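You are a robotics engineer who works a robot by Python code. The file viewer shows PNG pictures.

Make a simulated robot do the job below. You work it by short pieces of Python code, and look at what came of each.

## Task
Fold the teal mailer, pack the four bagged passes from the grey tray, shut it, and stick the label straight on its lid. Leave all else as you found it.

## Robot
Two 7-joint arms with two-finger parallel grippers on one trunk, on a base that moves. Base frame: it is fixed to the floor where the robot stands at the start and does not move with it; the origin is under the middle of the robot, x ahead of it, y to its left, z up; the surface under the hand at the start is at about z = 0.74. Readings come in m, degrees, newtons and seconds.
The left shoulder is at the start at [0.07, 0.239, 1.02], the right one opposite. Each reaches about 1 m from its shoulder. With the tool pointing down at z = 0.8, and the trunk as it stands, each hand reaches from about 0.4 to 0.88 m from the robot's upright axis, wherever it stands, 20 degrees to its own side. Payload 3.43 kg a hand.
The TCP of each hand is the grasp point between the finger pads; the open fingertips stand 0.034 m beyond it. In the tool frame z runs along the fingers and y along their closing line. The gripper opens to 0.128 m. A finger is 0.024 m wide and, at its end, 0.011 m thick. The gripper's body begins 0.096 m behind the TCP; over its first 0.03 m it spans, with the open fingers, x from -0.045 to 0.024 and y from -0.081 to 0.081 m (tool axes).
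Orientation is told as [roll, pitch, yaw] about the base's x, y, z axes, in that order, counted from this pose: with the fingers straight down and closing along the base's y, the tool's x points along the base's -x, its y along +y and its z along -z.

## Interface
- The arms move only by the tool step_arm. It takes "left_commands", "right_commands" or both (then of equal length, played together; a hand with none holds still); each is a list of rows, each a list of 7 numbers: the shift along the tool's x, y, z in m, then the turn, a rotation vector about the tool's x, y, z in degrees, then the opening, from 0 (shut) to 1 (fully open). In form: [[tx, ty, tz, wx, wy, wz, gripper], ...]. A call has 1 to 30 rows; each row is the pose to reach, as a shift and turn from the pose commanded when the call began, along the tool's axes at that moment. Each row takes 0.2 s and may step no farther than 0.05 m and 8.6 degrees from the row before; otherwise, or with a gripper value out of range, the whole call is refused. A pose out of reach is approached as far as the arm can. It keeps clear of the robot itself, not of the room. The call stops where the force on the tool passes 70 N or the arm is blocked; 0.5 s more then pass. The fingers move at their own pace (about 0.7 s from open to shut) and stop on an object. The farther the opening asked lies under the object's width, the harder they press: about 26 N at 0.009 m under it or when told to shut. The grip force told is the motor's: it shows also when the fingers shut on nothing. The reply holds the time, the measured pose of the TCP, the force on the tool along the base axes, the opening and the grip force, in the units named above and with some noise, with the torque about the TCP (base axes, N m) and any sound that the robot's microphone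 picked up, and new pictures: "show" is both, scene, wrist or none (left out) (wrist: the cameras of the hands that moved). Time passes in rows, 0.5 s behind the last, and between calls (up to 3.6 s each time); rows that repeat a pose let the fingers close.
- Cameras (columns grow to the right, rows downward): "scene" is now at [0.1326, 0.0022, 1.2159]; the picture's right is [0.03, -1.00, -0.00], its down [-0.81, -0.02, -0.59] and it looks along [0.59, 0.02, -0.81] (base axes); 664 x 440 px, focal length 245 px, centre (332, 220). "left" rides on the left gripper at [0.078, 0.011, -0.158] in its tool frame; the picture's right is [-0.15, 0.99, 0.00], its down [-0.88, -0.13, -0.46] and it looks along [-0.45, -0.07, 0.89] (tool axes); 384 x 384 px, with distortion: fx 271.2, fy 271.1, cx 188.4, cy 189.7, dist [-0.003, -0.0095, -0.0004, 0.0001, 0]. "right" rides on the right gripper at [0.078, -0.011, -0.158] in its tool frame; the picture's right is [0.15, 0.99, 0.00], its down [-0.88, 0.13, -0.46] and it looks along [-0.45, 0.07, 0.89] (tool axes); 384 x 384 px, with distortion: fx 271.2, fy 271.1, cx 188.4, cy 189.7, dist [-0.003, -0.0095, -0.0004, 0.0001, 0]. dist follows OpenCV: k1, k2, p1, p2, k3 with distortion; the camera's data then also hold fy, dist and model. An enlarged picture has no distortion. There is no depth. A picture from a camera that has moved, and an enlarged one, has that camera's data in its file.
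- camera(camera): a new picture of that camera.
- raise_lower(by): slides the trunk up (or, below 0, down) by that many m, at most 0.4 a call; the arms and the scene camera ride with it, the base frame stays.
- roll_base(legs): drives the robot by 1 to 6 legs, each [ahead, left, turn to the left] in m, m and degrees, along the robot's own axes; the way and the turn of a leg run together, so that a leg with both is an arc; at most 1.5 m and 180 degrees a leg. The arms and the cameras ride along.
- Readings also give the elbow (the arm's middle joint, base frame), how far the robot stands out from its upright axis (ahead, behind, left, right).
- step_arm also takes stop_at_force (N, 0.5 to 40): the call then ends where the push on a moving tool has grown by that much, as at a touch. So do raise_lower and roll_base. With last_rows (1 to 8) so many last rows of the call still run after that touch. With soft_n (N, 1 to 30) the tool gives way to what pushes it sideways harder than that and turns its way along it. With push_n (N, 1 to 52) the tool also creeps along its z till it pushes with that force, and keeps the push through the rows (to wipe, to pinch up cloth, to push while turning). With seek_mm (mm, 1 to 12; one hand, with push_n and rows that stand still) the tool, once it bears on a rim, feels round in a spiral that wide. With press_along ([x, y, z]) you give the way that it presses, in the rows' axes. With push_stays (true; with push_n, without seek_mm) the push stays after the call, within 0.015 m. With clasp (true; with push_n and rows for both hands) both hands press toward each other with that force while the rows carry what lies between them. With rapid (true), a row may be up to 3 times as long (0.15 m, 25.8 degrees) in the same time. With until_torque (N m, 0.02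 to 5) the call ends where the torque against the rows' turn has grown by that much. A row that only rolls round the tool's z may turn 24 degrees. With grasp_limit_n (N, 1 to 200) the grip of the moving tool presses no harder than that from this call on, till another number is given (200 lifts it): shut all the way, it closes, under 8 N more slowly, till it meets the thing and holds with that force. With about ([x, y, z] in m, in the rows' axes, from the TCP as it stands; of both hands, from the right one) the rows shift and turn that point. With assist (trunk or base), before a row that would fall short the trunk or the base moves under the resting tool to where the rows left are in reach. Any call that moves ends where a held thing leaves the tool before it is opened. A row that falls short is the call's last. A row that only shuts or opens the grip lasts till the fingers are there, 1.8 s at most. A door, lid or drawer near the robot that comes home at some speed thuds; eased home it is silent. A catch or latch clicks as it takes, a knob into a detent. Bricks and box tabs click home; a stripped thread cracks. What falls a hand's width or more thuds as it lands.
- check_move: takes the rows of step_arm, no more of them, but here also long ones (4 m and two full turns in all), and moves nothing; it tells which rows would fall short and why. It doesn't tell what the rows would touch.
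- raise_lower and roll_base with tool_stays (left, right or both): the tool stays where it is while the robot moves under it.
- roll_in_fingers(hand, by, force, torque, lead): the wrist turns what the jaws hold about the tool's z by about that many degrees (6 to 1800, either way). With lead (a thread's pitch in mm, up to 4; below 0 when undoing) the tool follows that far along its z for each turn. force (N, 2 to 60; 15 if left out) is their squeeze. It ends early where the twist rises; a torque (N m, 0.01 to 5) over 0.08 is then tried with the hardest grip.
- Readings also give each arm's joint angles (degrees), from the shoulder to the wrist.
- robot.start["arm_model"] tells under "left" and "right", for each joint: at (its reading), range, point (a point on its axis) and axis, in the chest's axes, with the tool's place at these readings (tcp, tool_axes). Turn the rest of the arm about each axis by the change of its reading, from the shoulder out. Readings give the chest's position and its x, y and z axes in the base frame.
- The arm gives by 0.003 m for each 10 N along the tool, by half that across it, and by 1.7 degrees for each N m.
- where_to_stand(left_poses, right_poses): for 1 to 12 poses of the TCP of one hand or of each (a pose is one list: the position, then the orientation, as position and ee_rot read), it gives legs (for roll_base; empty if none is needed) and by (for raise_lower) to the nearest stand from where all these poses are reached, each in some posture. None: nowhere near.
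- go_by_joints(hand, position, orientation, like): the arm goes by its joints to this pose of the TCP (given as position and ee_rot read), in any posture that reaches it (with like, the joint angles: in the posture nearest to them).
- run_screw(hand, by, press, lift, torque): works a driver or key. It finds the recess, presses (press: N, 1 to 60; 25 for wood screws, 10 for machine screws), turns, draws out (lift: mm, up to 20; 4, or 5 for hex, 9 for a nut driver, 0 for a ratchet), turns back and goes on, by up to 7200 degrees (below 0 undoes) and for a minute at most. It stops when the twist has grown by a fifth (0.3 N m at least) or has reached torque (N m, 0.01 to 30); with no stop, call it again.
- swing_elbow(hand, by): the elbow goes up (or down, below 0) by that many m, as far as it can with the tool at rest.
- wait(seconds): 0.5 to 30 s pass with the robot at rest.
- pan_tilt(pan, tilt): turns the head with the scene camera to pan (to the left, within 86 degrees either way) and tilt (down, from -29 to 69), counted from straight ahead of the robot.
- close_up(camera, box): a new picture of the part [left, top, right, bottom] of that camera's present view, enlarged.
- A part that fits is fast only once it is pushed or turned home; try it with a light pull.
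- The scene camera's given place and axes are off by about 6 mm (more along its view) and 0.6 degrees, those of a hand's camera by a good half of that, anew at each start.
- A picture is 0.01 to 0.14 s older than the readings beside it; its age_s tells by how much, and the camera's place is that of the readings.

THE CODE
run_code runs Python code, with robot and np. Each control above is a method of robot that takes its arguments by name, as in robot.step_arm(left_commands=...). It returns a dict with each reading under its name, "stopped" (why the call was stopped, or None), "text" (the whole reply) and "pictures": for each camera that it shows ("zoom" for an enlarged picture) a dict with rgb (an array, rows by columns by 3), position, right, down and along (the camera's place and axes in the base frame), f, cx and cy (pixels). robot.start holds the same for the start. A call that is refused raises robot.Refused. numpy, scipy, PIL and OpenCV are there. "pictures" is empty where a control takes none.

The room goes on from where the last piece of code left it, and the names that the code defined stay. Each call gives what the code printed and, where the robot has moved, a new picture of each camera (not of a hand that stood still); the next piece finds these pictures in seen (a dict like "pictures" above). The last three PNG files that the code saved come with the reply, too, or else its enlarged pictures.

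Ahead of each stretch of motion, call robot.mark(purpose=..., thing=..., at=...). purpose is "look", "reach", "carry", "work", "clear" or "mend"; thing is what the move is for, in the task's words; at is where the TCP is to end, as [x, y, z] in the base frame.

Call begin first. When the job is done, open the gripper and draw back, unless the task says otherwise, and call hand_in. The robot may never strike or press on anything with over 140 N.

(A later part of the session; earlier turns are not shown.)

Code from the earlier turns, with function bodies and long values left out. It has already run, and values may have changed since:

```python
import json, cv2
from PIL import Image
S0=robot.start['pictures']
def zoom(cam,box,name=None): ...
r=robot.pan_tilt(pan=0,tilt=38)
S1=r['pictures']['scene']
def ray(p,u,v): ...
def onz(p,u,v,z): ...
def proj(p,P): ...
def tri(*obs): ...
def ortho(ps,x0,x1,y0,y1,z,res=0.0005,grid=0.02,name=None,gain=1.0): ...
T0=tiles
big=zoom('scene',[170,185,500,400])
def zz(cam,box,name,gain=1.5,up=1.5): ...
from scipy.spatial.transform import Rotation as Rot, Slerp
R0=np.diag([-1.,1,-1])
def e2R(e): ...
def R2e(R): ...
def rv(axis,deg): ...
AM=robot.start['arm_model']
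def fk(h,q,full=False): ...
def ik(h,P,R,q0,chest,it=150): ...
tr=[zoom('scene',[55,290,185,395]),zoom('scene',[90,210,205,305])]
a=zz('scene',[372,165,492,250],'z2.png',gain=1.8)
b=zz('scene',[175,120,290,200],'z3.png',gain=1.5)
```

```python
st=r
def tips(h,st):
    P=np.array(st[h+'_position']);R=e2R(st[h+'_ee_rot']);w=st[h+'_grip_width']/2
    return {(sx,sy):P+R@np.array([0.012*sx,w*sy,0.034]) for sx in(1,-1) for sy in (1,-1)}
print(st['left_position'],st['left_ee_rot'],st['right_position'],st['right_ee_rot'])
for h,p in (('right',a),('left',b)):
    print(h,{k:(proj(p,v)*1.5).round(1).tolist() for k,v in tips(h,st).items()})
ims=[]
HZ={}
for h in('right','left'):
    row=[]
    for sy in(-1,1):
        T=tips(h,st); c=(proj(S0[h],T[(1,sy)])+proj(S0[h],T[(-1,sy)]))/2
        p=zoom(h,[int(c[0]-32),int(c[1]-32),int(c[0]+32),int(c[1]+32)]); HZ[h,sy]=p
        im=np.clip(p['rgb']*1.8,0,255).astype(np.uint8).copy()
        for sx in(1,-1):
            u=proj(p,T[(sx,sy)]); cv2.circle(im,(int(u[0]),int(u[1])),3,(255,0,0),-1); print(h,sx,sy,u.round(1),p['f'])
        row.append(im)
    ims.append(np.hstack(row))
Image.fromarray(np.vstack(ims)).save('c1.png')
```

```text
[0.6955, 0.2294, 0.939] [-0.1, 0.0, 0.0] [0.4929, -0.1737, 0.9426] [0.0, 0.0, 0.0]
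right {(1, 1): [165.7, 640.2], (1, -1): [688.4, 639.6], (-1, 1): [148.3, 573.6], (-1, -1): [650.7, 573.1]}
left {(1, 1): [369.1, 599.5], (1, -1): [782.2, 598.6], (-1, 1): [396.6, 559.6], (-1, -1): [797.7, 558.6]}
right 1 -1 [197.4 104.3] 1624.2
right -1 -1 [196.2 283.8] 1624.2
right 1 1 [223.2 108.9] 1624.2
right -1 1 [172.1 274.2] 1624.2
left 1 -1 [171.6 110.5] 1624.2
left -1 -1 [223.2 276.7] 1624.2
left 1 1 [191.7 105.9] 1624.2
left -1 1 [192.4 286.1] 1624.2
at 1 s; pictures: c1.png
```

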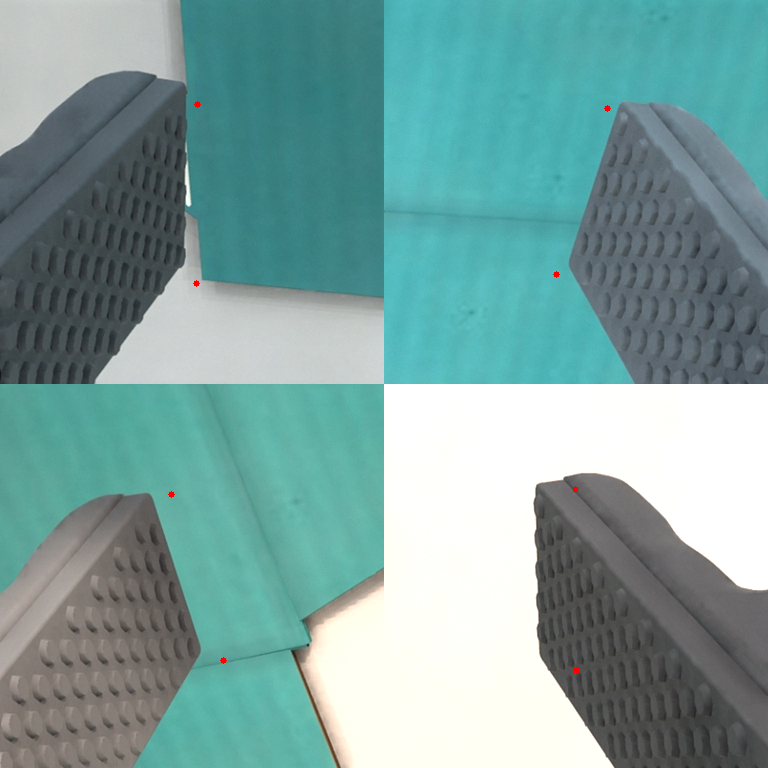

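```python
from scipy.optimize import least_squares
def corr(p,c):
    Rc=np.array([p['right'],p['down'],p['along']]).T
    U,_,Vt=np.linalg.svd(Rc); Rc=U@Vt
    R2=Rc@Rot.from_rotvec(c[3:]).as_matrix(); q=dict(p)
    q['position']=np.array(p['position'])+Rc@c[:3]; q['right'],q['down'],q['along']=R2.T
    return q
OBS=[] # (cam,pic,uv,point or name,sigma)
Tr,Tl=tips('right',st),tips('left',st)
for p,P,uv in((a,Tr[1,1],(187,627)),(a,Tr[1,-1],(724,622)),(a,Tr[-1,-1],(682,556)),(b,Tl[1,1],(355,595)),(b,Tl[-1,1],(382,556)),(b,Tl[1,-1],(778,589))):
    OBS.append(('scene',p,np.array(uv)/1.5,P,2.0))
for h,sy,sx,uv in(('right',-1,1,(186,83)),('right',-1,-1,(185,264)),('right',1,1,(237,101)),('right',1,-1,(185,264)),('left',-1,1,(150,108)),('left',-1,-1,(201,268)),('left',1,1,(153,100)),('left',1,-1,(155,270))):
    OBS.append((h,HZ[h,sy],np.array(uv,float),tips(h,st)[sx,sy],3.0))
FE={'sRR':(0.543,-0.122),'sRF':(0.460,-0.130),'sLR':(0.519,0.104),'sLF':(0.438,0.096),'jRR':(0.582,-0.124),'jRF':(0.422,-0.139),'jLR':(0.557,0.1115),
'lidL':(0.637,0.111),'lidR':(0.66,-0.107),'tuckL':(0.787,0.123),'notch':(0.344,-0.028),'inRF':(0.446,-0.303),'inRR':(0.590,-0.290),'spRF':(0.430,-0.22),'spRR':(0.589,-0.205),
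'wingL1':(0.748,0.190),'wingL2':(0.693,0.185),'earL':(0.609,0.189),'earRR':(0.648,-0.189),'earRF':(0.371,-0.215)}
def patchpic(cam,P,half):
    base=S1 if cam=='scene' else S0[cam]
    u=proj(base,P); H,W=base['rgb'].shape[:2]
    if not(3<u[0]<W-3 and 3<u[1]<H-3): return None
    hw=half*W/H
    l=int(np.clip(u[0]-hw,0,W-2*hw)); t=int(np.clip(u[1]-half,0,H-2*half))
    return zoom(cam,[l,t,int(l+2*hw),int(t+2*half)])
PP={};rows=[]
for n,(x,y) in FE.items():
    row=[]
    for cam in('scene','right','left'):
        p=patchpic(cam,[x,y,0.742],36 if cam=='scene' else 32); PP[n,cam]=p
        im=np.zeros((160,160,3),np.uint8) if p is None else ortho(p,x-0.02,x+0.02,y-0.02,y+0.02,0.742,res=0.00025,grid=0,gain=1.6)[:160,:160].copy()
        cv2.putText(im,n,(2,10),0,0.4,(255,0,0),1); row.append(im)
    rows.append(np.hstack(row))
Image.fromarray(np.hstack([np.vstack(rows[i:i+7]+[np.zeros((160,480,3),np.uint8)]*(7-len(rows[i:i+7]))) for i in(0,7,14)])).save('c1.png')
```

```text
at 1 s; pictures: c1.png
```

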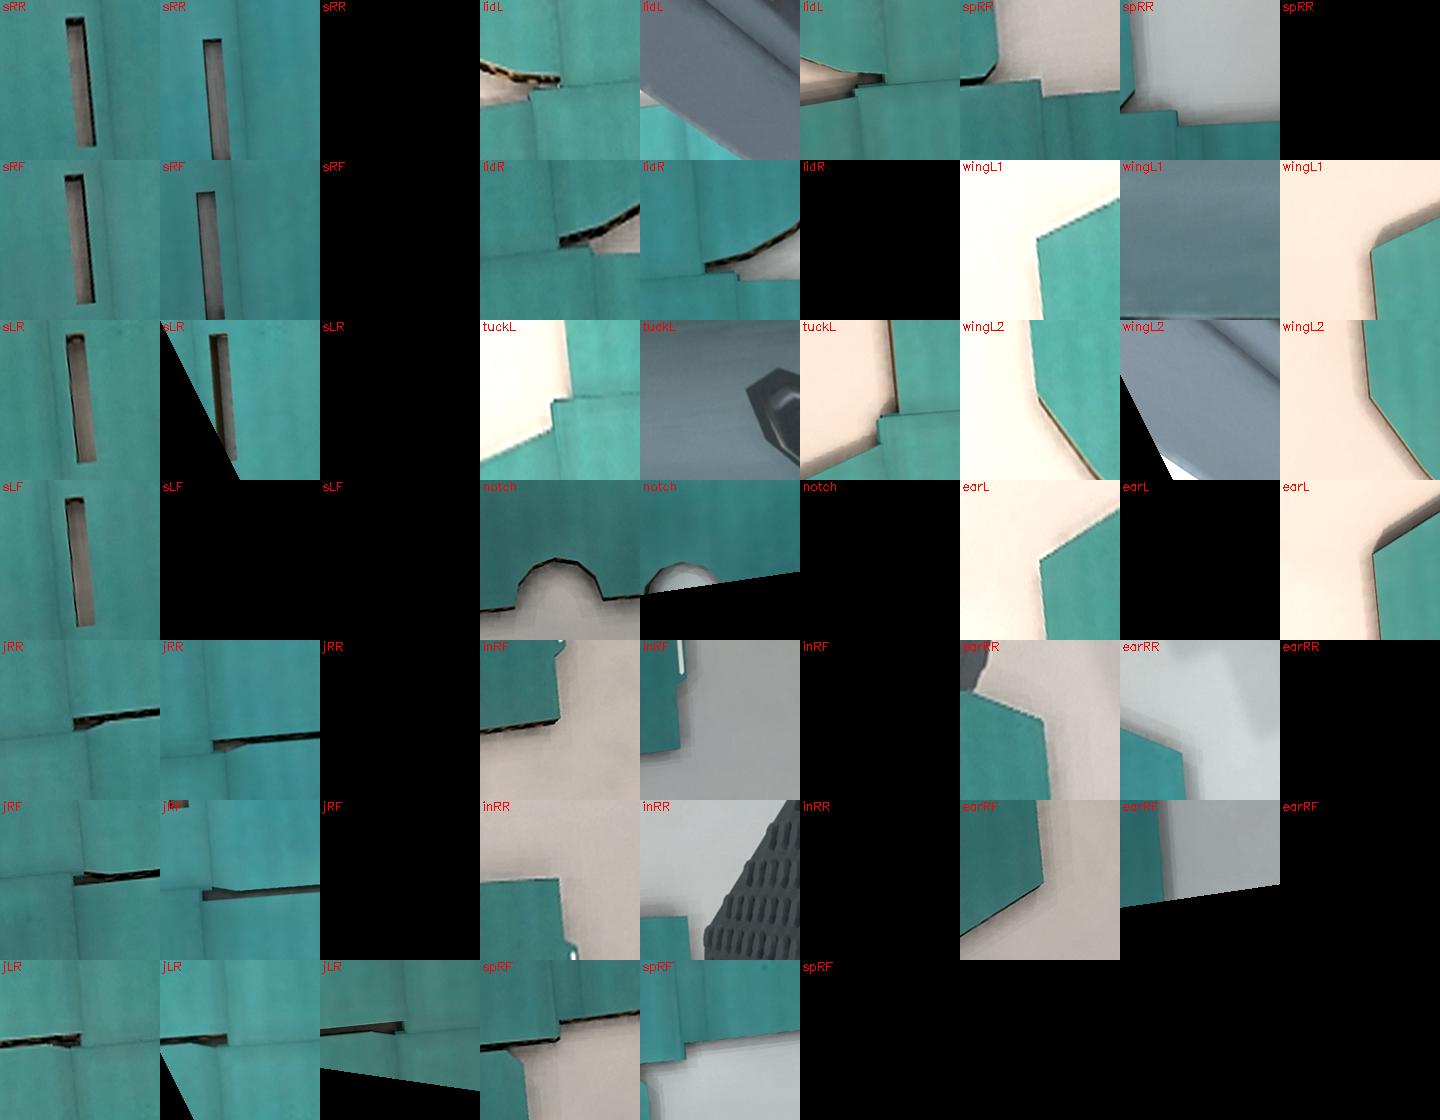

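```python
pk={'sRR':dict(scene=(66,18),right=(43,40)),'sRF':dict(scene=(65,16),right=(36,32)),'sLR':dict(scene=(66,16),right=(49,15)),
'jRR':dict(scene=(73,78),right=(53,101)),'jRF':dict(scene=(74,85),right=(43,100)),'jLR':dict(scene=(80,74),right=(67,74),left=(83,61)),
'lidL':dict(scene=(80,76),left=(84,74)),'lidR':dict(scene=(79,77),right=(65,104)),'tuckL':dict(scene=(72,82),left=(79,96)),
'inRF':dict(scene=(79,77),right=(40,108)),'inRR':dict(scene=(79,78),right=(47,117)),'spRF':dict(scene=(79,77),right=(46,99)),'spRR':dict(scene=(80,80),right=(57,111)),
'wingL1':dict(scene=(77,81),left=(92,92)),'wingL2':dict(scene=(79,76),left=(90,78)),'earL':dict(scene=(80,81),left=(94,75)),'earRR':dict(scene=(83,81),right=(62,114))}
FO=[]
for n,d in pk.items():
    x,y=FE[n]
    for cam,(c,r_) in d.items():
        P=np.array([x+0.02-r_*0.00025,y+0.02-c*0.00025,0.742]); FO.append((cam,PP[n,cam],proj(PP[n,cam],P),n,1.5))
names=list(pk); flat=['sRR','sRF','sLR','jRR','jRF','jLR']
CI={'scene':0,'right':1,'left':2}
PRI=np.array([[.004,.004,.008]+[np.radians(.5)]*3,[.0025,.0025,.004]+[np.radians(.3)]*3,[.0025,.0025,.004]+[np.radians(.3)]*3])
def solve_cal(zfix=None,extra=[]):
    def res(x):
        C=x[:18].reshape(3,6); z0=x[18]; X=x[19:].reshape(-1,3); out=[(C/PRI).ravel()]
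        for cam,p,uv,P,s in OBS+FO+extra:
            if isinstance(P,str): P=X[names.index(P)]
            out.append((proj(corr(p,C[CI[cam]]),P)-uv)/s)
        out.append([(X[names.index(n),2]-z0)/0.0003 for n in flat])
        if zfix: out.append([(z0-zfix)/0.0003])
        return np.concatenate(out)
    x0=np.r_[np.zeros(18),0.742,np.array([[*FE[n],0.742] for n in names]).ravel()]
    s=least_squares(res,x0,x_scale=0.003)
    return s.x[:18].reshape(3,6),s.x[18],dict(zip(names,s.x[19:].reshape(-1,3))),s
CAL,z0,X,s=solve_cal()
print('cost',s.cost,len(s.fun),'z0',z0,'sd',np.sqrt(np.linalg.inv(s.jac.T@s.jac)[18,18]))
print(np.c_[CAL[:,:3]*1000,np.degrees(CAL[:,3:])].round(2))
for n in names: print(n,X[n].round(4),round((X[n][2]-z0)*1000,1))
```

```text
cost 13.073616548349465 122 z0 0.7398419373810292 sd 0.0009556711945694038
[[-3.390e+00  1.900e-01  1.067e+01 -3.000e-01  1.100e-01  6.800e-01]
 [-2.500e-01  2.500e-01  5.090e+00 -3.200e-01  4.000e-02 -3.600e-01]
 [ 3.380e+00  1.370e+00 -3.240e+00  1.000e-02  8.000e-02  3.300e-01]]
sRR [ 0.5566 -0.1127  0.7399] 0.0
sRF [ 0.4759 -0.1196  0.7399] 0.0
sLR [0.5374 0.1104 0.7398] 0.0
jRR [ 0.5804 -0.1169  0.7398] -0.0
jRF [ 0.4213 -0.1305  0.7399] 0.0
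jLR [0.5607 0.1138 0.7398] -0.1
lidL [0.6386 0.1127 0.7398] -0.1
lidR [ 0.658  -0.1023  0.7392] -0.7
tuckL [0.7857 0.1252 0.739 ] -0.9
inRF [ 0.4441 -0.2923  0.7409] 1.0
inRR [ 0.5853 -0.2808  0.7401] 0.3
spRF [ 0.43   -0.2116  0.7399] 0.0
spRR [ 0.5859 -0.1985  0.739 ] -0.9
wingL1 [0.747  0.1904 0.7404] 0.5
wingL2 [0.6949 0.1859 0.7396] -0.2
earL [0.6103 0.1896 0.7409] 1.0
earRR [ 0.6438 -0.1836  0.7393] -0.5
at 1 s; pictures: none, as the robot has not moved
```

```python
def C(p,cam='scene'): return corr(p,CAL[CI[cam]])
d=X['jLR']-X['jRR']; yaw=np.degrees(np.arctan2(-d[0],d[1])); print(yaw)
d=X['sLR']-X['sRR']; print(np.degrees(np.arctan2(-d[0],d[1])))
d=X['jRR']-X['jRF']; print(np.degrees(np.arctan2(d[1],d[0])))
BY=4.9; BO=np.r_[((X['jLR']+X['jRF'])/2)[:2],0.7398]
def BR(): return rv([0,0,1],BY)
def B(a,b,h=0): return BO+BR()@np.array([a,b,h])
def toB(P): return (np.asarray(P)-BO)@BR()
def orthoB(ps,a0,a1,b0,b1,h,res=0.0005,grid=0.02,name=None,gain=1.5):
    if isinstance(ps,dict): ps=[ps]
    qs=[]
    for p in ps:
        q=dict(p); q['position']=toB(p['position'])
        for k in('right','down','along'): q[k]=np.array(p[k])@BR()
        qs.append(q)
    return ortho(qs,a0,a1,b0,b1,h,res=res,grid=grid,name=name,gain=gain)
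print(BO)
for n in names: print(n,toB(X[n]).round(4))
TC=[C(p) for p in [big]+T0]
o=orthoB(TC,-0.19,0.12,-0.02,0.31,0,res=0.0003,name='o1.png')
o=orthoB(TC,0.06,0.40,-0.20,0.20,0,res=0.00035,name='o2.png')
o=orthoB(TC,-0.19,0.12,-0.31,0.02,0,res=0.0003,name='o3.png')
```

```text
4.870896341410765
4.9269289981513245
4.887944802597267
[ 0.49100703 -0.00832691  0.7398    ]
sRR [ 5.650e-02 -1.096e-01  1.000e-04]
sRF [-2.460e-02 -1.095e-01  1.000e-04]
sLR [0.0564 0.1143 0.    ]
jRR [ 0.0798 -0.1158  0.    ]
jRF [-7.990e-02 -1.158e-01  1.000e-04]
jLR [ 0.0799  0.1158 -0.    ]
lidL [ 0.1574  0.108  -0.    ]
lidR [ 0.1583 -0.1079 -0.0006]
tuckL [ 0.3051  0.1079 -0.0008]
inRF [-0.071  -0.2789  0.0011]
inRR [ 0.0707 -0.2795  0.0003]
spRF [-7.810e-02 -1.973e-01  1.000e-04]
spRR [ 0.0783 -0.1976 -0.0008]
wingL1 [0.272  0.1761 0.0006]
wingL2 [ 2.197e-01  1.761e-01 -2.000e-04]
earL [0.1357 0.1871 0.0011]
earRR [ 0.1373 -0.1877 -0.0005]
at 1 s; pictures: o1.png, o2.png, o3.png
```

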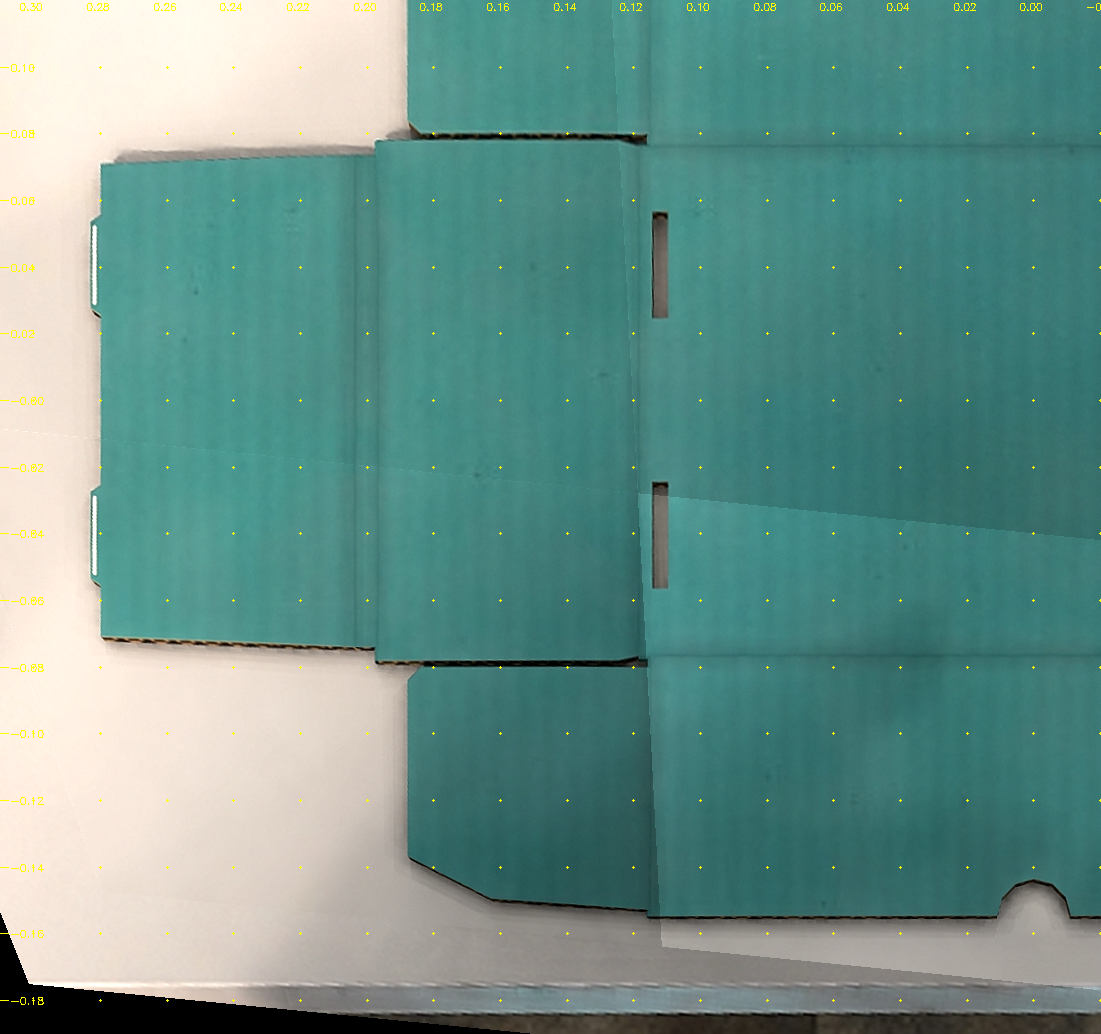

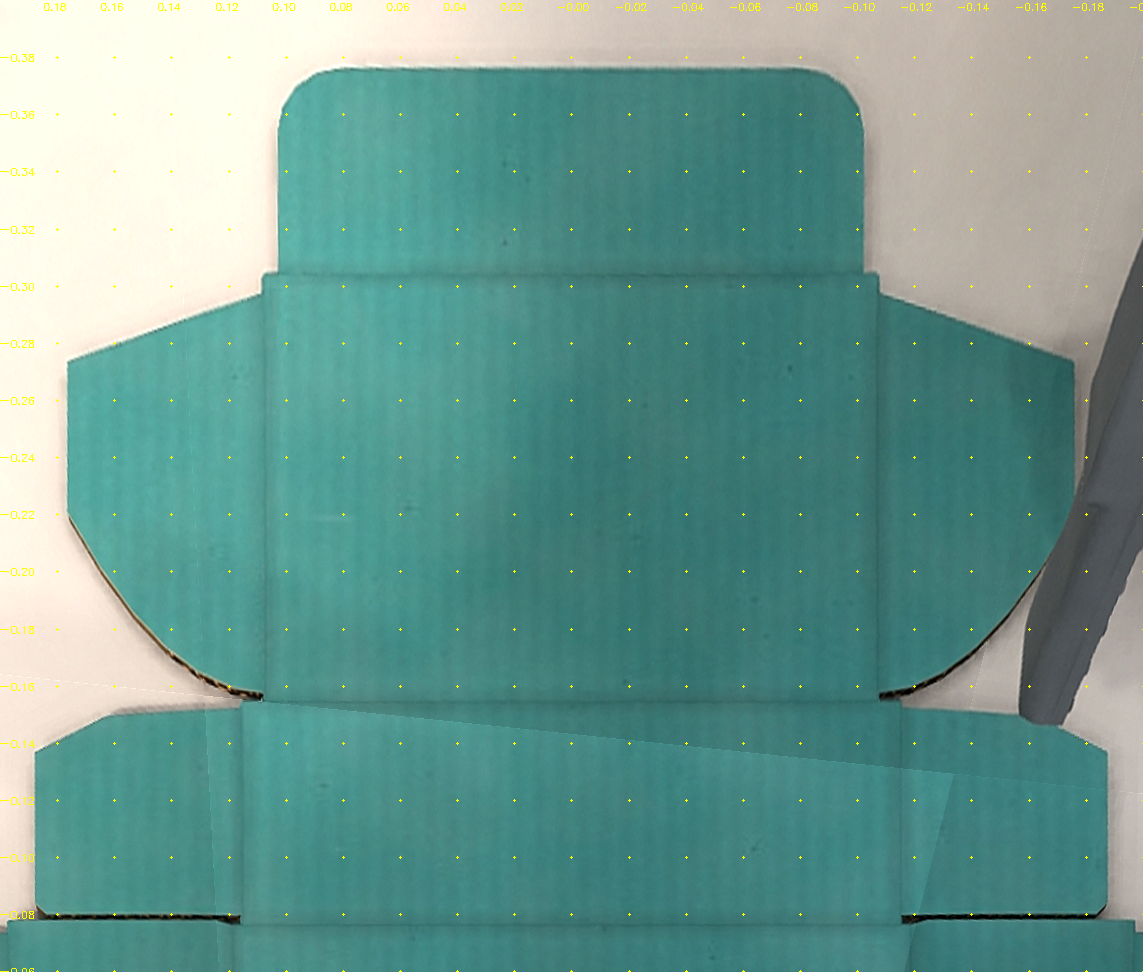

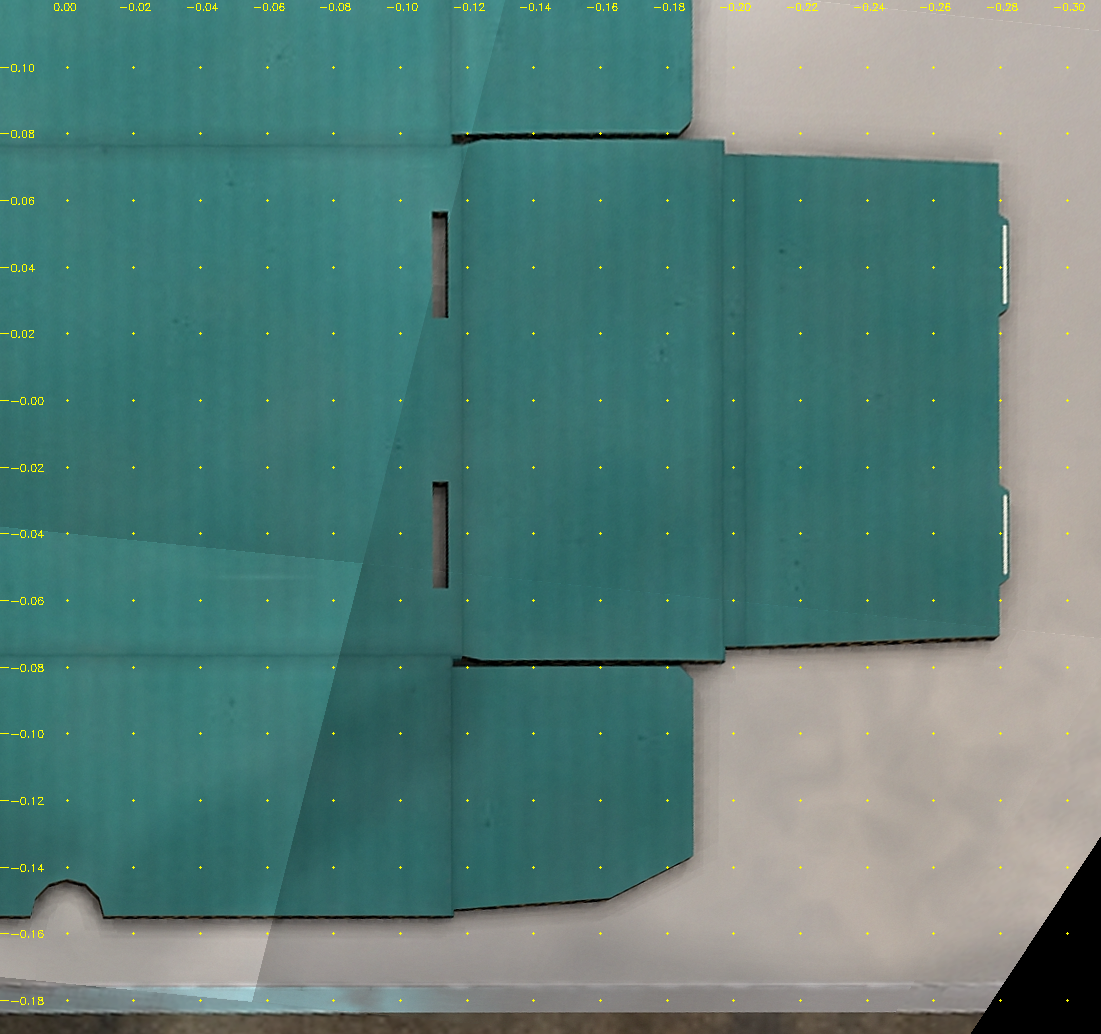

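```python
def TO(zdir,ydir):
    z=np.array(zdir,float);z/=np.linalg.norm(z);y=np.array(ydir,float);y-=z*(y@z);y/=np.linalg.norm(y)
    return BR()@np.array([np.cross(y,z),y,z]).T
def EB(roll=0,pitch=0,yaw=0): # yaw first about own axis, then lean (box axes)
    return BR()@rv([0,1,0],pitch)@rv([1,0,0],roll)@rv([0,0,1],yaw)@R0
def at(pt,R,loc): return np.asarray(pt)-R@np.array(loc,float),R
TIP=[0,0,0.034]
KP={'R hold':('right',at(B(-.01,-.085),EB(roll=45),TIP)),
'L front0':('left',at(B(-.135,.045),EB(yaw=-90),TIP)),
'L front0+':('left',at(B(-.135,.045),EB(yaw=90),TIP)),
'L front1':('left',at(B(-.09,.045,.05),EB(pitch=-25,yaw=-90),TIP)),
'L front2':('left',at(B(-.02,.045,.05),EB(pitch=-30,yaw=-90),TIP)),
'L wing0':('left',at(B(.245,.15),EB(),TIP)),
'L wing1':('left',at(B(.23,.12,.06),EB(roll=-50),TIP)),
'L wing2':('left',at(B(.08,.12,.16),EB(roll=-70),TIP)),
'L ear r':('left',at(B(.09,.16,.03),EB(roll=-30),TIP)),
'L ear f':('left',at(B(-.09,.16,.03),EB(),TIP)),
'L side0':('left',at(B(0,.26),EB(),TIP)),
'L side1':('left',at(B(0,.12,.14),EB(roll=-45),TIP)),
'L side2':('left',at(B(0,.115,.02),EB(),TIP)),
'R side0':('right',at(B(0,-.26),EB(),TIP)),
'R side1':('right',at(B(0,-.12,.14),EB(roll=45),TIP)),
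'R side2':('right',at(B(0,-.115,.02),EB(),TIP)),
'L hold':('left',at(B(-.01,.085),EB(roll=-45),TIP)),
'L pass1':('left',at([.385,.41,.745],EB(yaw=-75),TIP)),
'L pass4':('left',at([.70,.50,.745],EB(yaw=-75),TIP)),
'L pack':('left',at(B(0,0,.1),EB(yaw=-90),TIP)),
'R lid':('right',at(B(0,-.03,.22),EB(roll=60),TIP)),
}
Q={h:robot.start[h+'_joint angles'] for h in('left','right')}
for dx,dz in((0,0),(0,.12),(0,.2),(-.08,0.0),(-.08,.1),(-.08,.2)):
    print(dx,dz,end=': ')
    for n,(h,(P,R)) in KP.items():
        q,e,m,pts=ik(h,P,R,Q[h],[0.0045+dx,0,1.02+dz]); print(n,'X' if e>0.003 else int(m),end=' | ')
    print()
for n,(h,(P,R)) in KP.items():
    q,e,m,pts=ik(h,P,R,Q[h],[0.0045-.05,0,1.02+.15]); print(n,q.round(),round(e,3),pts[3].round(2),pts[5].round(2))
```

```text
0 0: R hold 24 | L front0 7 | L front0+ X | L front1 X | L front2 5 | L wing0 28 | L wing1 39 | L wing2 31 | L ear r 32 | L ear f 3 | L side0 15 | L side1 15 | L side2 21 | R side0 23 | R side1 26 | R side2 24 | L hold 15 | L pass1 8 | L pass4 25 | L pack 31 | R lid 24 | 
0 0.12: R hold 31 | L front0 11 | L front0+ X | L front1 2 | L front2 8 | L wing0 32 | L wing1 42 | L wing2 36 | L ear r 35 | L ear f 6 | L side0 19 | L side1 16 | L side2 24 | R side0 27 | R side1 26 | R side2 26 | L hold 23 | L pass1 11 | L pass4 32 | L pack 32 | R lid 24 | 
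0 0.2: R hold 25 | L front0 17 | L front0+ X | L front1 8 | L front2 14 | L wing0 35 | L wing1 43 | L wing2 42 | L ear r 41 | L ear f 11 | L side0 24 | L side1 20 | L side2 29 | R side0 32 | R side1 30 | R side2 31 | L hold 31 | L pass1 17 | L pass4 37 | L pack 34 | R lid 27 | 
-0.08 0.0: R hold 36 | L front0 19 | L front0+ X | L front1 9 | L front2 16 | L wing0 24 | L wing1 33 | L wing2 40 | L ear r 40 | L ear f 17 | L side0 29 | L side1 30 | L side2 31 | R side0 30 | R side1 37 | R side2 32 | L hold 29 | L pass1 21 | L pass4 23 | L pack 28 | R lid 40 | 
-0.08 0.1: R hold 27 | L front0 22 | L front0+ X | L front1 11 | L front2 18 | L wing0 30 | L wing1 35 | L wing2 41 | L ear r 44 | L ear f 18 | L side0 32 | L side1 30 | L side2 33 | R side0 36 | R side1 33 | R side2 36 | L hold 35 | L pass1 23 | L pass4 19 | L pack 31 | R lid 39 | 
-0.08 0.2: R hold 17 | L front0 28 | L front0+ 0 | L front1 17 | L front2 24 | L wing0 15 | L wing1 32 | L wing2 41 | L ear r 48 | L ear f 24 | L side0 36 | L side1 34 | L side2 34 | R side0 42 | R side1 26 | R side2 40 | L hold 44 | L pass1 29 | L pass4 X | L pack 33 | R lid 31 | 
R hold [  45.   44.  -62.  101.  -85.   60. -146.] 0.0 [ 0.26 -0.52  0.95] [ 0.5  -0.28  0.93]
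L front0 [  76.   19. -104.  123.   69.  -82.   22.] 0.0 [0.42 0.35 1.07] [0.35 0.02 1.01]
L front0+ [  39.   14.  -62.  124.   49. -115.  172.] 0.079 [0.3  0.32 0.85] [0.35 0.02 1.01]
L front1 [  87.   12. -114.  134.   51.  -91.   43.] 0.0 [0.44 0.3  1.14] [0.28 0.02 1.03]
L front2 [  84.   17. -111.  127.   45.  -91.   32.] 0.0 [0.44 0.33 1.12] [0.33 0.02 1.02]
L wing0 [ 75.  15. -84.  49.  78. -82.  39.] 0.0 [0.43 0.32 1.06] [0.72 0.16 1.01]
L wing1 [ 57.  26. -46.  56.  98. -76.  17.] 0.0 [0.36 0.41 0.97] [0.69 0.34 0.97]
L wing2 [ 33.  37. -25.  96. 106. -72.  31.] 0.0 [0.24 0.49 0.89] [0.54 0.37 0.99]
L ear r [ 59.  45. -69.  96.  88. -67.  48.] 0.0 [0.3  0.52 1.01] [0.56 0.29 1.  ]
L ear f [ 77.  38. -99. 128.  72. -84.  97.] 0.0 [0.37 0.48 1.09] [0.39 0.14 1.04]
L side0 [ 71.  49. -91. 114.  72. -81.  71.] 0.0 [0.31 0.54 1.07] [0.47 0.25 1.01]
L side1 [ 53.  53. -58. 117.  94. -61.  58.] 0.0 [0.26 0.56 1.02] [0.46 0.3  1.07]
L side2 [ 78.  30. -97. 110.  76. -81.  86.] 0.0 [0.4  0.43 1.09] [0.48 0.11 1.03]
R side0 [  77.   48.  -98.  106. -103.   76. -125.] 0.0 [ 0.32 -0.53  1.1 ] [ 0.51 -0.27  1.01]
R side1 [  55.   49.  -56.  107.  -77.   70. -139.] 0.0 [ 0.28 -0.55  1.01] [ 0.52 -0.32  1.07]
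R side2 [  81.   31. -101.  107. -101.   77. -108.] 0.0 [ 0.4  -0.43  1.11] [ 0.5  -0.12  1.03]
L hold [ 39.  45. -58. 110.  82. -56.  51.] 0.0 [0.24 0.52 0.93] [0.46 0.27 0.93]
L pass1 [ 56.  73. -78. 123.  71. -78. -20.] 0.0 [0.15 0.64 1.09] [0.39 0.41 1.02]
L pass4 [ 72.  37. -76.  38.  78. -82. -70.] 0.0 [0.37 0.47 1.07] [0.7  0.5  1.02]
L pack [ 89.  15. -99. 102.  87. -82.   2.] 0.0 [0.44 0.32 1.16] [ 0.49 -0.01  1.11]
R lid [  50.   40.  -45.  109.  -74.   68. -132.] 0.0 [ 0.3  -0.5   0.97] [ 0.51 -0.27  1.09]
at 1 s; pictures: none, as the robot has not moved
```

```python
from scipy.interpolate import PchipInterpolator
CMD={}; GR={'left':1.0,'right':1.0}; LAST={}
def sync(r,hs=('left','right')):
    for h in hs: CMD[h]=(np.array(r[h+'_position']),e2R(r[h+'_ee_rot']))
def rep(r,hs=('left','right')):
    LAST.update({k:v for k,v in r.items() if k!='pictures'})
    if r['stopped']: print('STOPPED:',r['stopped'])
    for h in hs:
        if h+'_position' not in r: continue
        P=np.array(r[h+'_position']);R=e2R(r[h+'_ee_rot'])
        print(h,'tipB',toB(P+R@TIP).round(4),'rot',r[h+'_ee_rot'],'F_B',(np.array(r[h+'_wrist_force'])@BR()).round(1),'M',r[h+'_moment'],'w',r[h+'_grip_width'],'gf',r[h+'_gripper_force'],'err',((P-CMD[h][0])@BR()*1000).round(1) if h in CMD else '', 'q',np.round(r[h+'_joint angles']).astype(int).tolist())
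    known=('clock','left_','right_','trunk travel','robot x','stands out','chest ','head pan')
    for l in r['text'].splitlines():
        if not l.startswith(known): print('  >',l)
def plan(h,wps,v=0.04,w=7.5,ease=True):
    # wps: (P,R,opening m[,speed m/row]) ; returns function of s and length in rows
    P0,Ra=CMD[h]; Ps=[P0];Rs=[Ra];gs=[GR[h]];ts=[0.]
    for wp in wps:
        P,R,g=wp[:3]; vv=wp[3] if len(wp)>3 else v
        g=gs[-1] if g is None else min(1,g/0.128)
        ang=np.degrees(Rot.from_matrix(Rs[-1].T@R).magnitude())
        ts.append(ts[-1]+max(np.linalg.norm(P-Ps[-1])/vv,ang/w,abs(g-gs[-1])/0.3,0.05)); Ps.append(np.array(P));Rs.append(R);gs.append(g)
    ts=np.array(ts); qs=Rot.from_matrix(np.array(Rs)).as_quat()
    for i in range(1,len(qs)):
        if qs[i]@qs[i-1]<0: qs[i]*=-1
    fp=PchipInterpolator(ts,np.array(Ps)); fq=PchipInterpolator(ts,qs)
    def f(s):
        t=s*ts[-1]; return fp(t),Rot.from_quat(fq(t)).as_matrix(),float(np.interp(t,ts,gs))
    return f,ts[-1]
def rows_of(h,poses):
    P0,Ra=CMD[h]
    return [[*map(float,Ra.T@(P-P0)),*map(float,np.degrees(Rot.from_matrix(Ra.T@R).as_rotvec())),float(np.clip(g,0,1))] for P,R,g in poses]
def okrows(h,poses):
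    prev=CMD[h]
    for P,R,g in poses:
        if np.linalg.norm(P-prev[0])>0.049 or np.degrees(Rot.from_matrix(prev[1].T@R).magnitude())>8.3: return False
        prev=(P,R)
    return True
def sample(paths,v=0.04,w=7.5):
    F={h:plan(h,wps,v,w) for h,wps in paths.items()}
    n=max(1,int(np.ceil(max(T for f,T in F.values()))))
    while True:
        out={h:[f((i+1)/n) for i in range(n)] for h,(f,T) in F.items()}
        if all(okrows(h,p) for h,p in out.items()): return out
        n+=1
def play(out,hold=0,**kw):
    out={h:list(p)+[p[-1]]*hold for h,p in out.items()}
    n=len(next(iter(out.values()))); k=int(np.ceil(n/30)); m=int(np.ceil(n/k))
    for i in range(0,n,m):
        args={h+'_commands':rows_of(h,p[i:i+m]) for h,p in out.items()}
        r=robot.step_arm(**args,**kw)
        for h,p in out.items(): CMD[h]=p[i:i+m][-1][:2]; GR[h]=float(np.clip(p[i:i+m][-1][2],0,1))
        if r['stopped']: break
    print('rows',n); rep(r,tuple(out))
    if r['stopped'] or 'push_n' in kw or 'soft_n' in kw: sync(r,tuple(out))
    return r
def go(left=None,right=None,v=0.04,w=7.5,hold=0,**kw):
    return play(sample({h:p for h,p in(('left',left),('right',right)) if p},v,w),hold,**kw)
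def chk(left=None,right=None):
    args={h+'_commands':rows_of(h,[(wp[0],wp[1],GR[h] if wp[2] is None else min(1,wp[2]/0.128)) for wp in p]) for h,p in(('left',left),('right',right)) if p}
    print(robot.check_move(**args)['text'])
def W(pt,R,loc,g,*v): return (np.asarray(pt)-R@np.array(loc,float),R,g,*v)
def mark(purpose,thing,wp): robot.mark(purpose=purpose,thing=thing,at=[round(float(x),4) for x in (wp[0] if isinstance(wp,tuple) else wp)])
mark('reach','teal mailer',B(-0.02,-0.085,0.03))
r=robot.roll_base(legs=[[-0.08,0,0]]); rep(r)
r=robot.raise_lower(by=0.08); sync(r); rep(r); print(r['text'])
big=C(zoom('scene',[190,190,490,390]))
o=orthoB(big,-0.19,0.40,-0.31,0.31,0,res=0.0006,name='o1.png')
```

```text
left tipB [0.1431 0.2265 0.1643] rot [-0.1, 0.0, 0.0] F_B [0.7 0.  0.5] M [-0.01, -0.02, 0.0] w 0.1281 gf 0.1 err  q [90, 30, -64, 77, 84, -115, 46]
right tipB [-0.0935 -0.1588  0.1686] rot [0.0, 0.1, -0.1] F_B [ 0.1 -0.5  0.2] M [0.01, 0.02, 0.02] w 0.1282 gf 0.1 err  q [89, 37, -61, 119, -76, 115, -95]
left tipB [0.1442 0.2264 0.2445] rot [-0.1, 0.1, 0.0] F_B [-0.5 -0.7 -0.1] M [0.02, 0.01, -0.01] w 0.1281 gf 0.1 err [0. 0. 0.] q [90, 30, -64, 78, 84, -115, 46]
right tipB [-0.0939 -0.1598  0.2471] rot [0.0, 0.1, 0.0] F_B [ 0.4 -0.5 -0.6] M [0.03, 0.02, 0.01] w 0.1282 gf 0.1 err [0. 0. 0.] q [89, 37, -61, 119, -76, 115, -95]
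clock: 4.6
left_position: [0.6154, 0.2296, 1.0183]
left_ee_rot: [-0.1, 0.1, 0.0]
left_wrist_force: [-0.4, -0.7, -0.1]
left_moment: [0.02, 0.01, -0.01]
left_grip_width: 0.1281
left_gripper_force: 0.1
left_joint angles: [90.1, 30.0, -64.1, 77.6, 84.0, -115.3, 46.3]
left_elbow: [0.3742, 0.4233, 1.1181]
right_position: [0.4112, -0.1756, 1.0209]
right_ee_rot: [0.0, 0.1, 0.0]
right_wrist_force: [0.4, -0.5, -0.6]
right_moment: [0.03, 0.02, 0.01]
right_grip_width: 0.1282
right_gripper_force: 0.1
right_joint angles: [88.8, 36.7, -60.8, 119.0, -76.2, 115.2, -94.8]
right_elbow: [0.3511, -0.4722, 1.109]
trunk travel left (down, up): [-0.58, 0.36]
robot x, y, heading: [-0.0826, 0.0001, 0.3]
stands out: [0.754, 0.299, 0.515, 0.554]
chest position: [-0.0761, -0.0002, 1.1019]
chest axes: [[1.0, 0.0, -0.0048], [0.0, 1.0, 0.0], [0.0048, 0.0, 1.0]]
head pan, tilt: [-0.1, 38.0]
at 5 s; pictures: scene, right, left, o1.png
```

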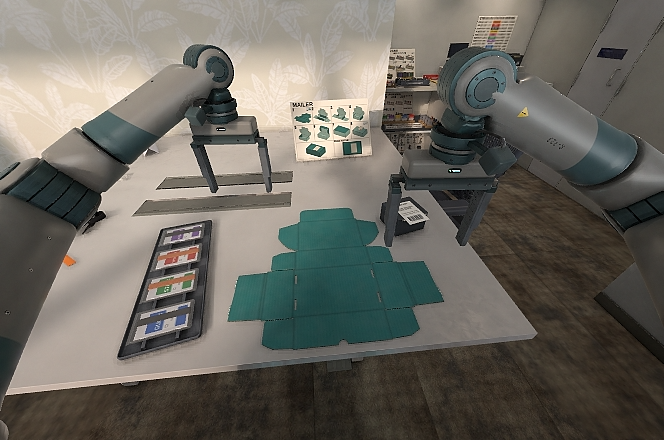

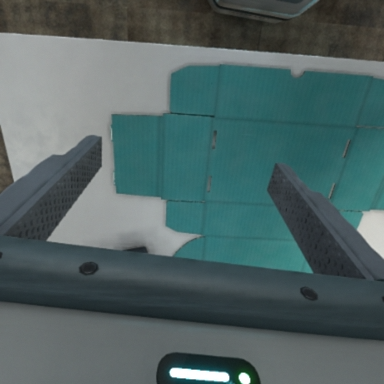

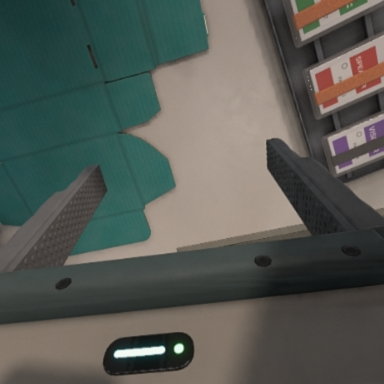

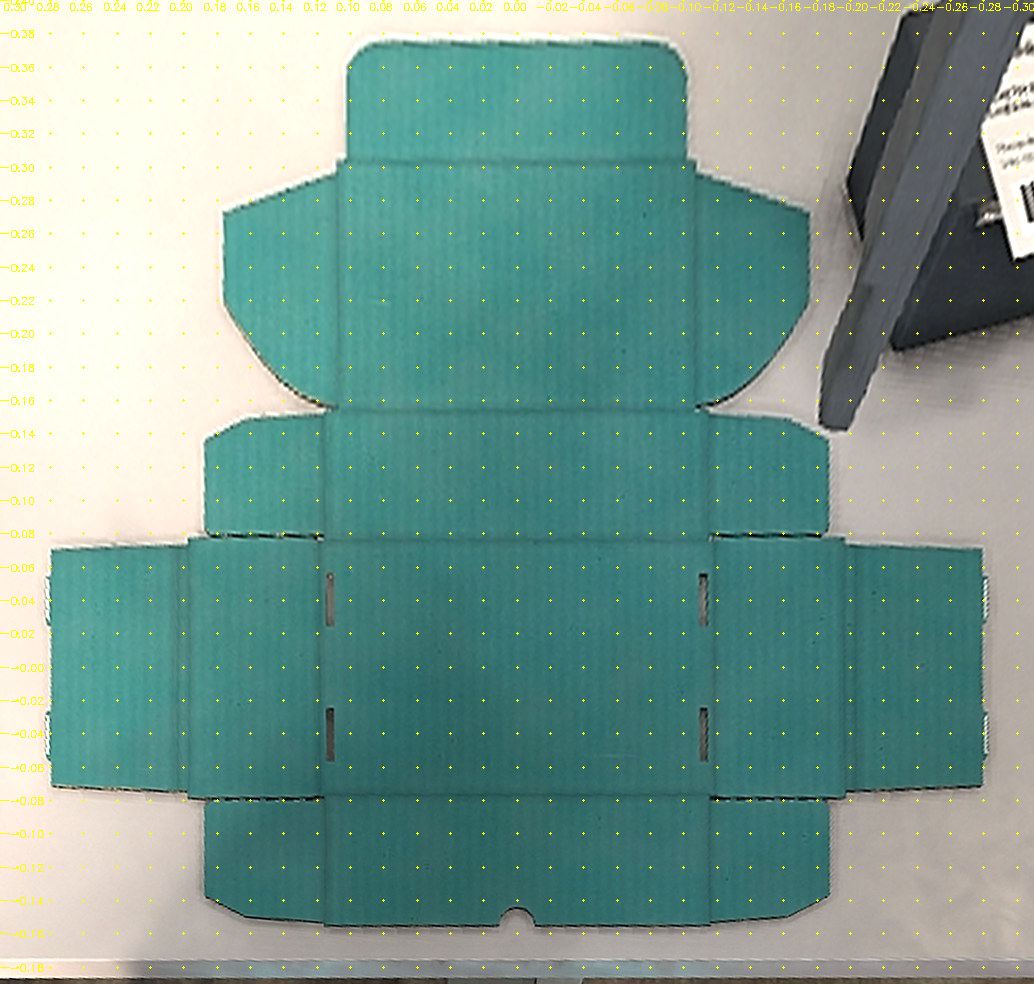

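```python
RH=EB(roll=45); LOWR=[0,-0.011,0.034]
rp=[W(B(-0.035,-0.10,0.09),EB(roll=35),LOWR,0.02),W(B(-0.02,-0.08,0.008),RH,LOWR,0.0,0.025)]
wF=0.09
RF0=EB(pitch=-3.5,yaw=-90); PADm=lambda w:[0,-w/2,0.034]; PADp=lambda w:[0,w/2,0.034]
lp=[W(B(-0.12,0.06,0.10),EB(pitch=-3,yaw=-70),PADm(wF),wF),W(B(-0.159,0.03,0.008),RF0,PADm(wF),wF,0.025)]
chk(lp,rp)
lp2=lp+[W(B(-0.13,0.03,0.05),EB(pitch=-20,yaw=-90),PADm(0.05),0.05),W(B(-0.04,0.03,0.05),EB(pitch=-30,yaw=-90),PADm(0.05),0.05)]
chk(lp2,rp+[rp[-1]]*2)
```

```text
every row is in reach
every row is in reach
at 5 s; pictures: scene
```

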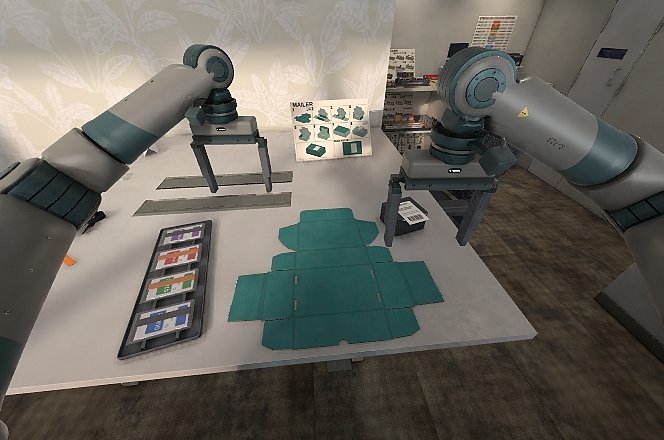

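```python
def dirT(h,dB): return [float(x) for x in CMD[h][1].T@(BR()@np.array(dB,float))]
def sh(h,dB,g=None,*v): return (CMD[h][0]+BR()@np.array(dB,float),CMD[h][1],g,*v)
mark('reach','teal mailer',lp[-1])
r=go(left=lp,right=rp)
mark('work','teal mailer',sh('right',[0,0,-0.008]))
r=go(right=[sh('right',[0,0,-0.016],None,0.004)],stop_at_force=5)
print('low point',toB(CMD['right'][0]+CMD['right'][1]@LOWR))
r=go(right=[sh('right',[0,0,0])],hold=5,push_n=20,push_stays=True,press_along=dirT('right',[0,0,-1]))
print('low point',toB(CMD['right'][0]+CMD['right'][1]@LOWR))
```

```text
rows 15
left tipB [-0.116   0.0294  0.0113] rot [3.6, 0.1, -85.2] F_B [-0.1  0.6 -0.6] M [-0.02, 0.03, 0.03] w 0.0902 gf 0.1 err [-2.  -0.7  0.5] q [81, 19, -93, 122, 76, -91, 18]
right tipB [-0.0214 -0.0729  0.0171] rot [45.1, 0.2, 4.9] F_B [ 0.5 -0.5  0.1] M [0.02, 0.02, 0.0] w 0.0001 gf 20.3 err [-1.3 -0.7  1.3] q [54, 44, -61, 105, -82, 65, -138]
  > left joints allow a turn about the tool's z of: [190.0, -160.0]
  > right joints allow a turn about the tool's z of: [360.0, -30.0]
rows 5
STOPPED: stopped in row 5 (right hand): the force on the tool changed by as much as was asked; the commanded pose now lies on the row's line, as far along as the tool got
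right tipB [-0.0205 -0.0706  0.0103] rot [45.1, 0.0, 4.9] F_B [ 0.8 -0.4  1. ] M [0.04, -0.02, 0.03] w 0.0001 gf 20.3 err [-0.5  1.6 10.5] q [53, 44, -61, 104, -82, 65, -138]
  > right joints allow a turn about the tool's z of: [360.0, -30.0]
  > stopped in row 5 (right hand): the force on the tool changed by as much as was asked; the commanded pose now lies on the row's line, as far along as the tool got
low point [-0.02046832 -0.07835178  0.00250863]
rows 6
right tipB [-0.0198 -0.0713  0.0084] rot [46.0, -0.1, 5.0] F_B [-2.3  1.  20. ] M [0.31, 0.07, 0.03] w 0.0001 gf 20.5 err [ 0.7 -1.1 -2.3] q [52, 44, -61, 104, -82, 64, -140]
  > right joints allow a turn about the tool's z of: [360.0, -30.0]
low point [-0.01973098 -0.07891904  0.00046893]
at 12 s; pictures: scene, right, left
```

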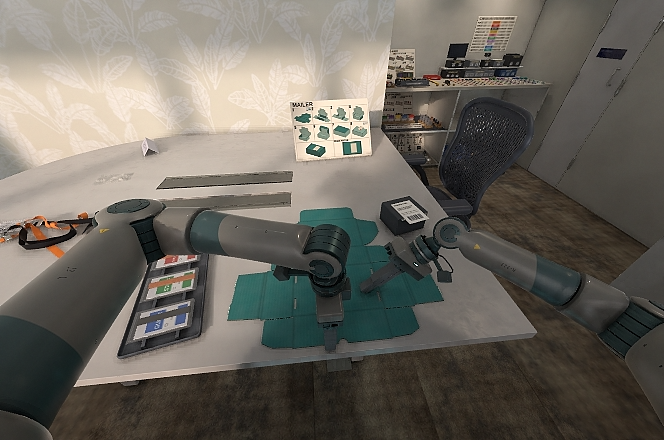

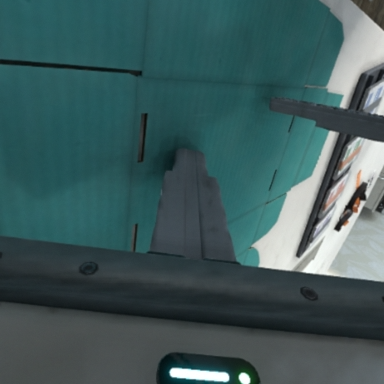

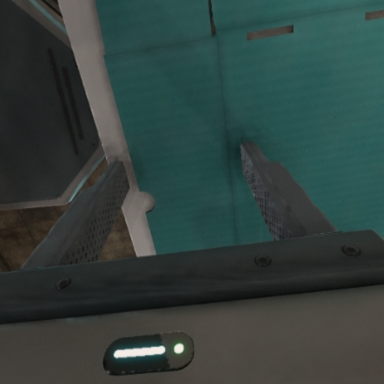

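```python
def pt(h,loc,r=None):
    r=r or LAST; return toB(np.array(r[h+'_position'])+e2R(r[h+'_ee_rot'])@np.array(loc))
mark('reach','teal mailer',sh('left',[0.004,0,-0.01]))
r=go(left=[sh('left',[0,0,-0.014],None,0.003)],stop_at_force=3)
print('pad',pt('left',PADm(wF)))
r=go(left=[sh('left',[0.010,0,0],None,0.0015)],stop_at_force=4)
print('pad',pt('left',PADm(wF))); rep(r,('right',))
p=zz('left',[80,130,176,226],'z1.png',gain=2.2,up=2)
```

```text
rows 5
STOPPED: stopped in row 5 (left hand): the force on the tool changed by as much as was asked; the commanded pose now lies on the row's line, as far along as the tool got
left tipB [-0.1156  0.0288  0.0036] rot [3.4, -0.1, -85.2] F_B [ 0.6 -0.9  0.2] M [-0.01, 0.06, 0.04] w 0.0902 gf 0.0 err [-1.4 -1.1  6.8] q [80, 19, -93, 121, 75, -90, 18]
  > left joints allow a turn about the tool's z of: [190.0, -160.0]
  > stopped in row 5 (left hand): the force on the tool changed by as much as was asked; the commanded pose now lies on the row's line, as far along as the tool got
pad [-0.16047473  0.02888592  0.00089111]
rows 7
STOPPED: stopped in row 7 (left hand): the force on the tool changed by as much as was asked; the commanded pose now lies on the row's line, as far along as the tool got
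left tipB [-0.1107  0.0296  0.0039] rot [3.3, 0.0, -85.2] F_B [-0.  -0.4  0.4] M [0.01, 0.0, -0.03] w 0.0903 gf 0.4 err [-5.1  0.7  0.3] q [80, 19, -93, 120, 76, -90, 17]
  > left joints allow a turn about the tool's z of: [190.0, -160.0]
  > stopped in row 7 (left hand): the force on the tool changed by as much as was asked; the commanded pose now lies on the row's line, as far along as the tool got
pad [-0.15566203  0.0296359   0.001266  ]
STOPPED: stopped in row 7 (left hand): the force on the tool changed by as much as was asked; the commanded pose now lies on the row's line, as far along as the tool got
right tipB [-0.0193 -0.0713  0.0084] rot [46.0, -0.3, 4.8] F_B [-1.6 -1.1 19.1] M [0.34, 0.03, -0.03] w 0.0001 gf 20.1 err [ 0.3 -0.   0. ] q [52, 44, -61, 104, -82, 64, -140]
  > left joints allow a turn about the tool's z of: [190.0, -160.0]
  > stopped in row 7 (left hand): the force on the tool changed by as much as was asked; the commanded pose now lies on the row's line, as far along as the tool got
at 15 s; pictures: scene, left, z1.png
```

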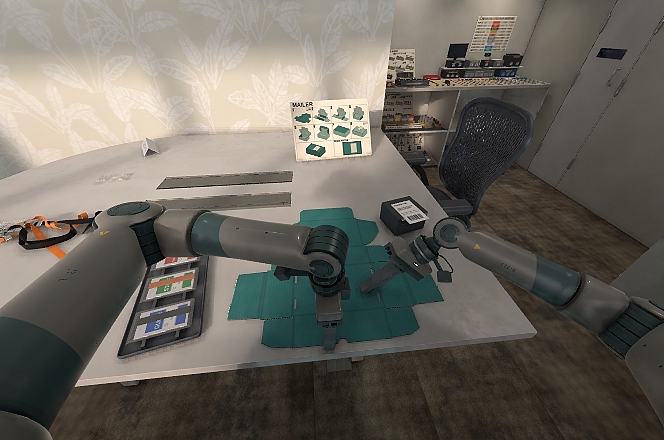

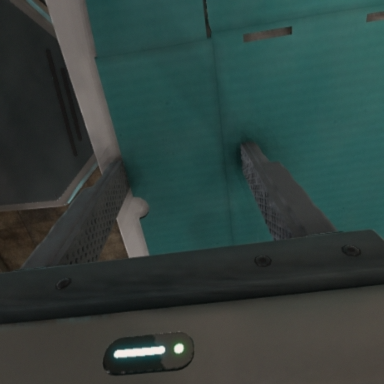

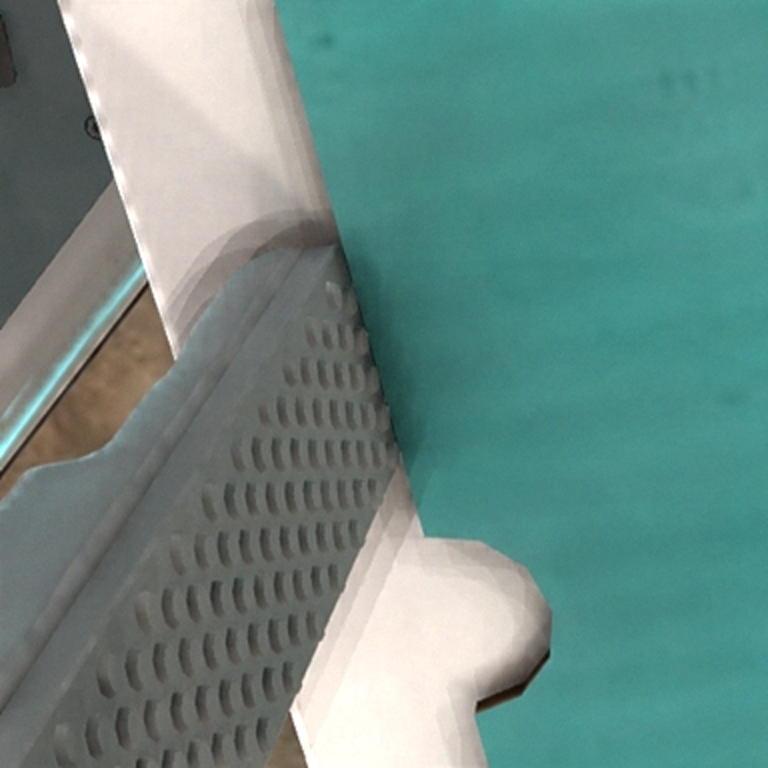

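```python
def arcF(phi,rad,tilt,w,b=0.03):
    f=np.radians(phi); return W(B(-0.0765-rad*np.cos(f),b,0.001+rad*np.sin(f)),EB(pitch=-tilt,yaw=-90),PADm(w),w/0.128)
ps=[arcF(0,0.0784,3.5,wF)]*3+[arcF(p,0.0784,3.5+p*0.45,wF) for p in (1,3,5,8,11,15,19,23,27,31)]
mark('work','teal mailer',ps[-1])
r=play({'left':ps},push_n=4,press_along=dirT('left',[1,0,0]))
print('pad',pt('left',PADm(wF))); rep(r,('right',))
p=zz('scene',[240,270,420,380],'z1.png',gain=1.6)
```

```text
rows 13
left tipB [-0.0936  0.0309  0.0562] rot [17.6, 0.1, -85.3] F_B [-0.1 -0.1 -0.1] M [-0.01, 0.02, 0.03] w 0.0902 gf 0.1 err [7.1 0.9 1.3] q [86, 17, -94, 128, 68, -97, 26]
  > left joints allow a turn about the tool's z of: [210.0, -150.0]
pad [-0.13645883  0.03110426  0.04258494]
right tipB [-0.0192 -0.0713  0.0084] rot [46.0, -0.3, 4.9] F_B [-0.3  0.2 19.4] M [0.33, 0.06, 0.01] w 0.0001 gf 20.1 err [ 0.4 -0.   0. ] q [52, 44, -61, 104, -82, 64, -140]
  > left joints allow a turn about the tool's z of: [210.0, -150.0]
at 18 s; pictures: scene, left, z1.png
```

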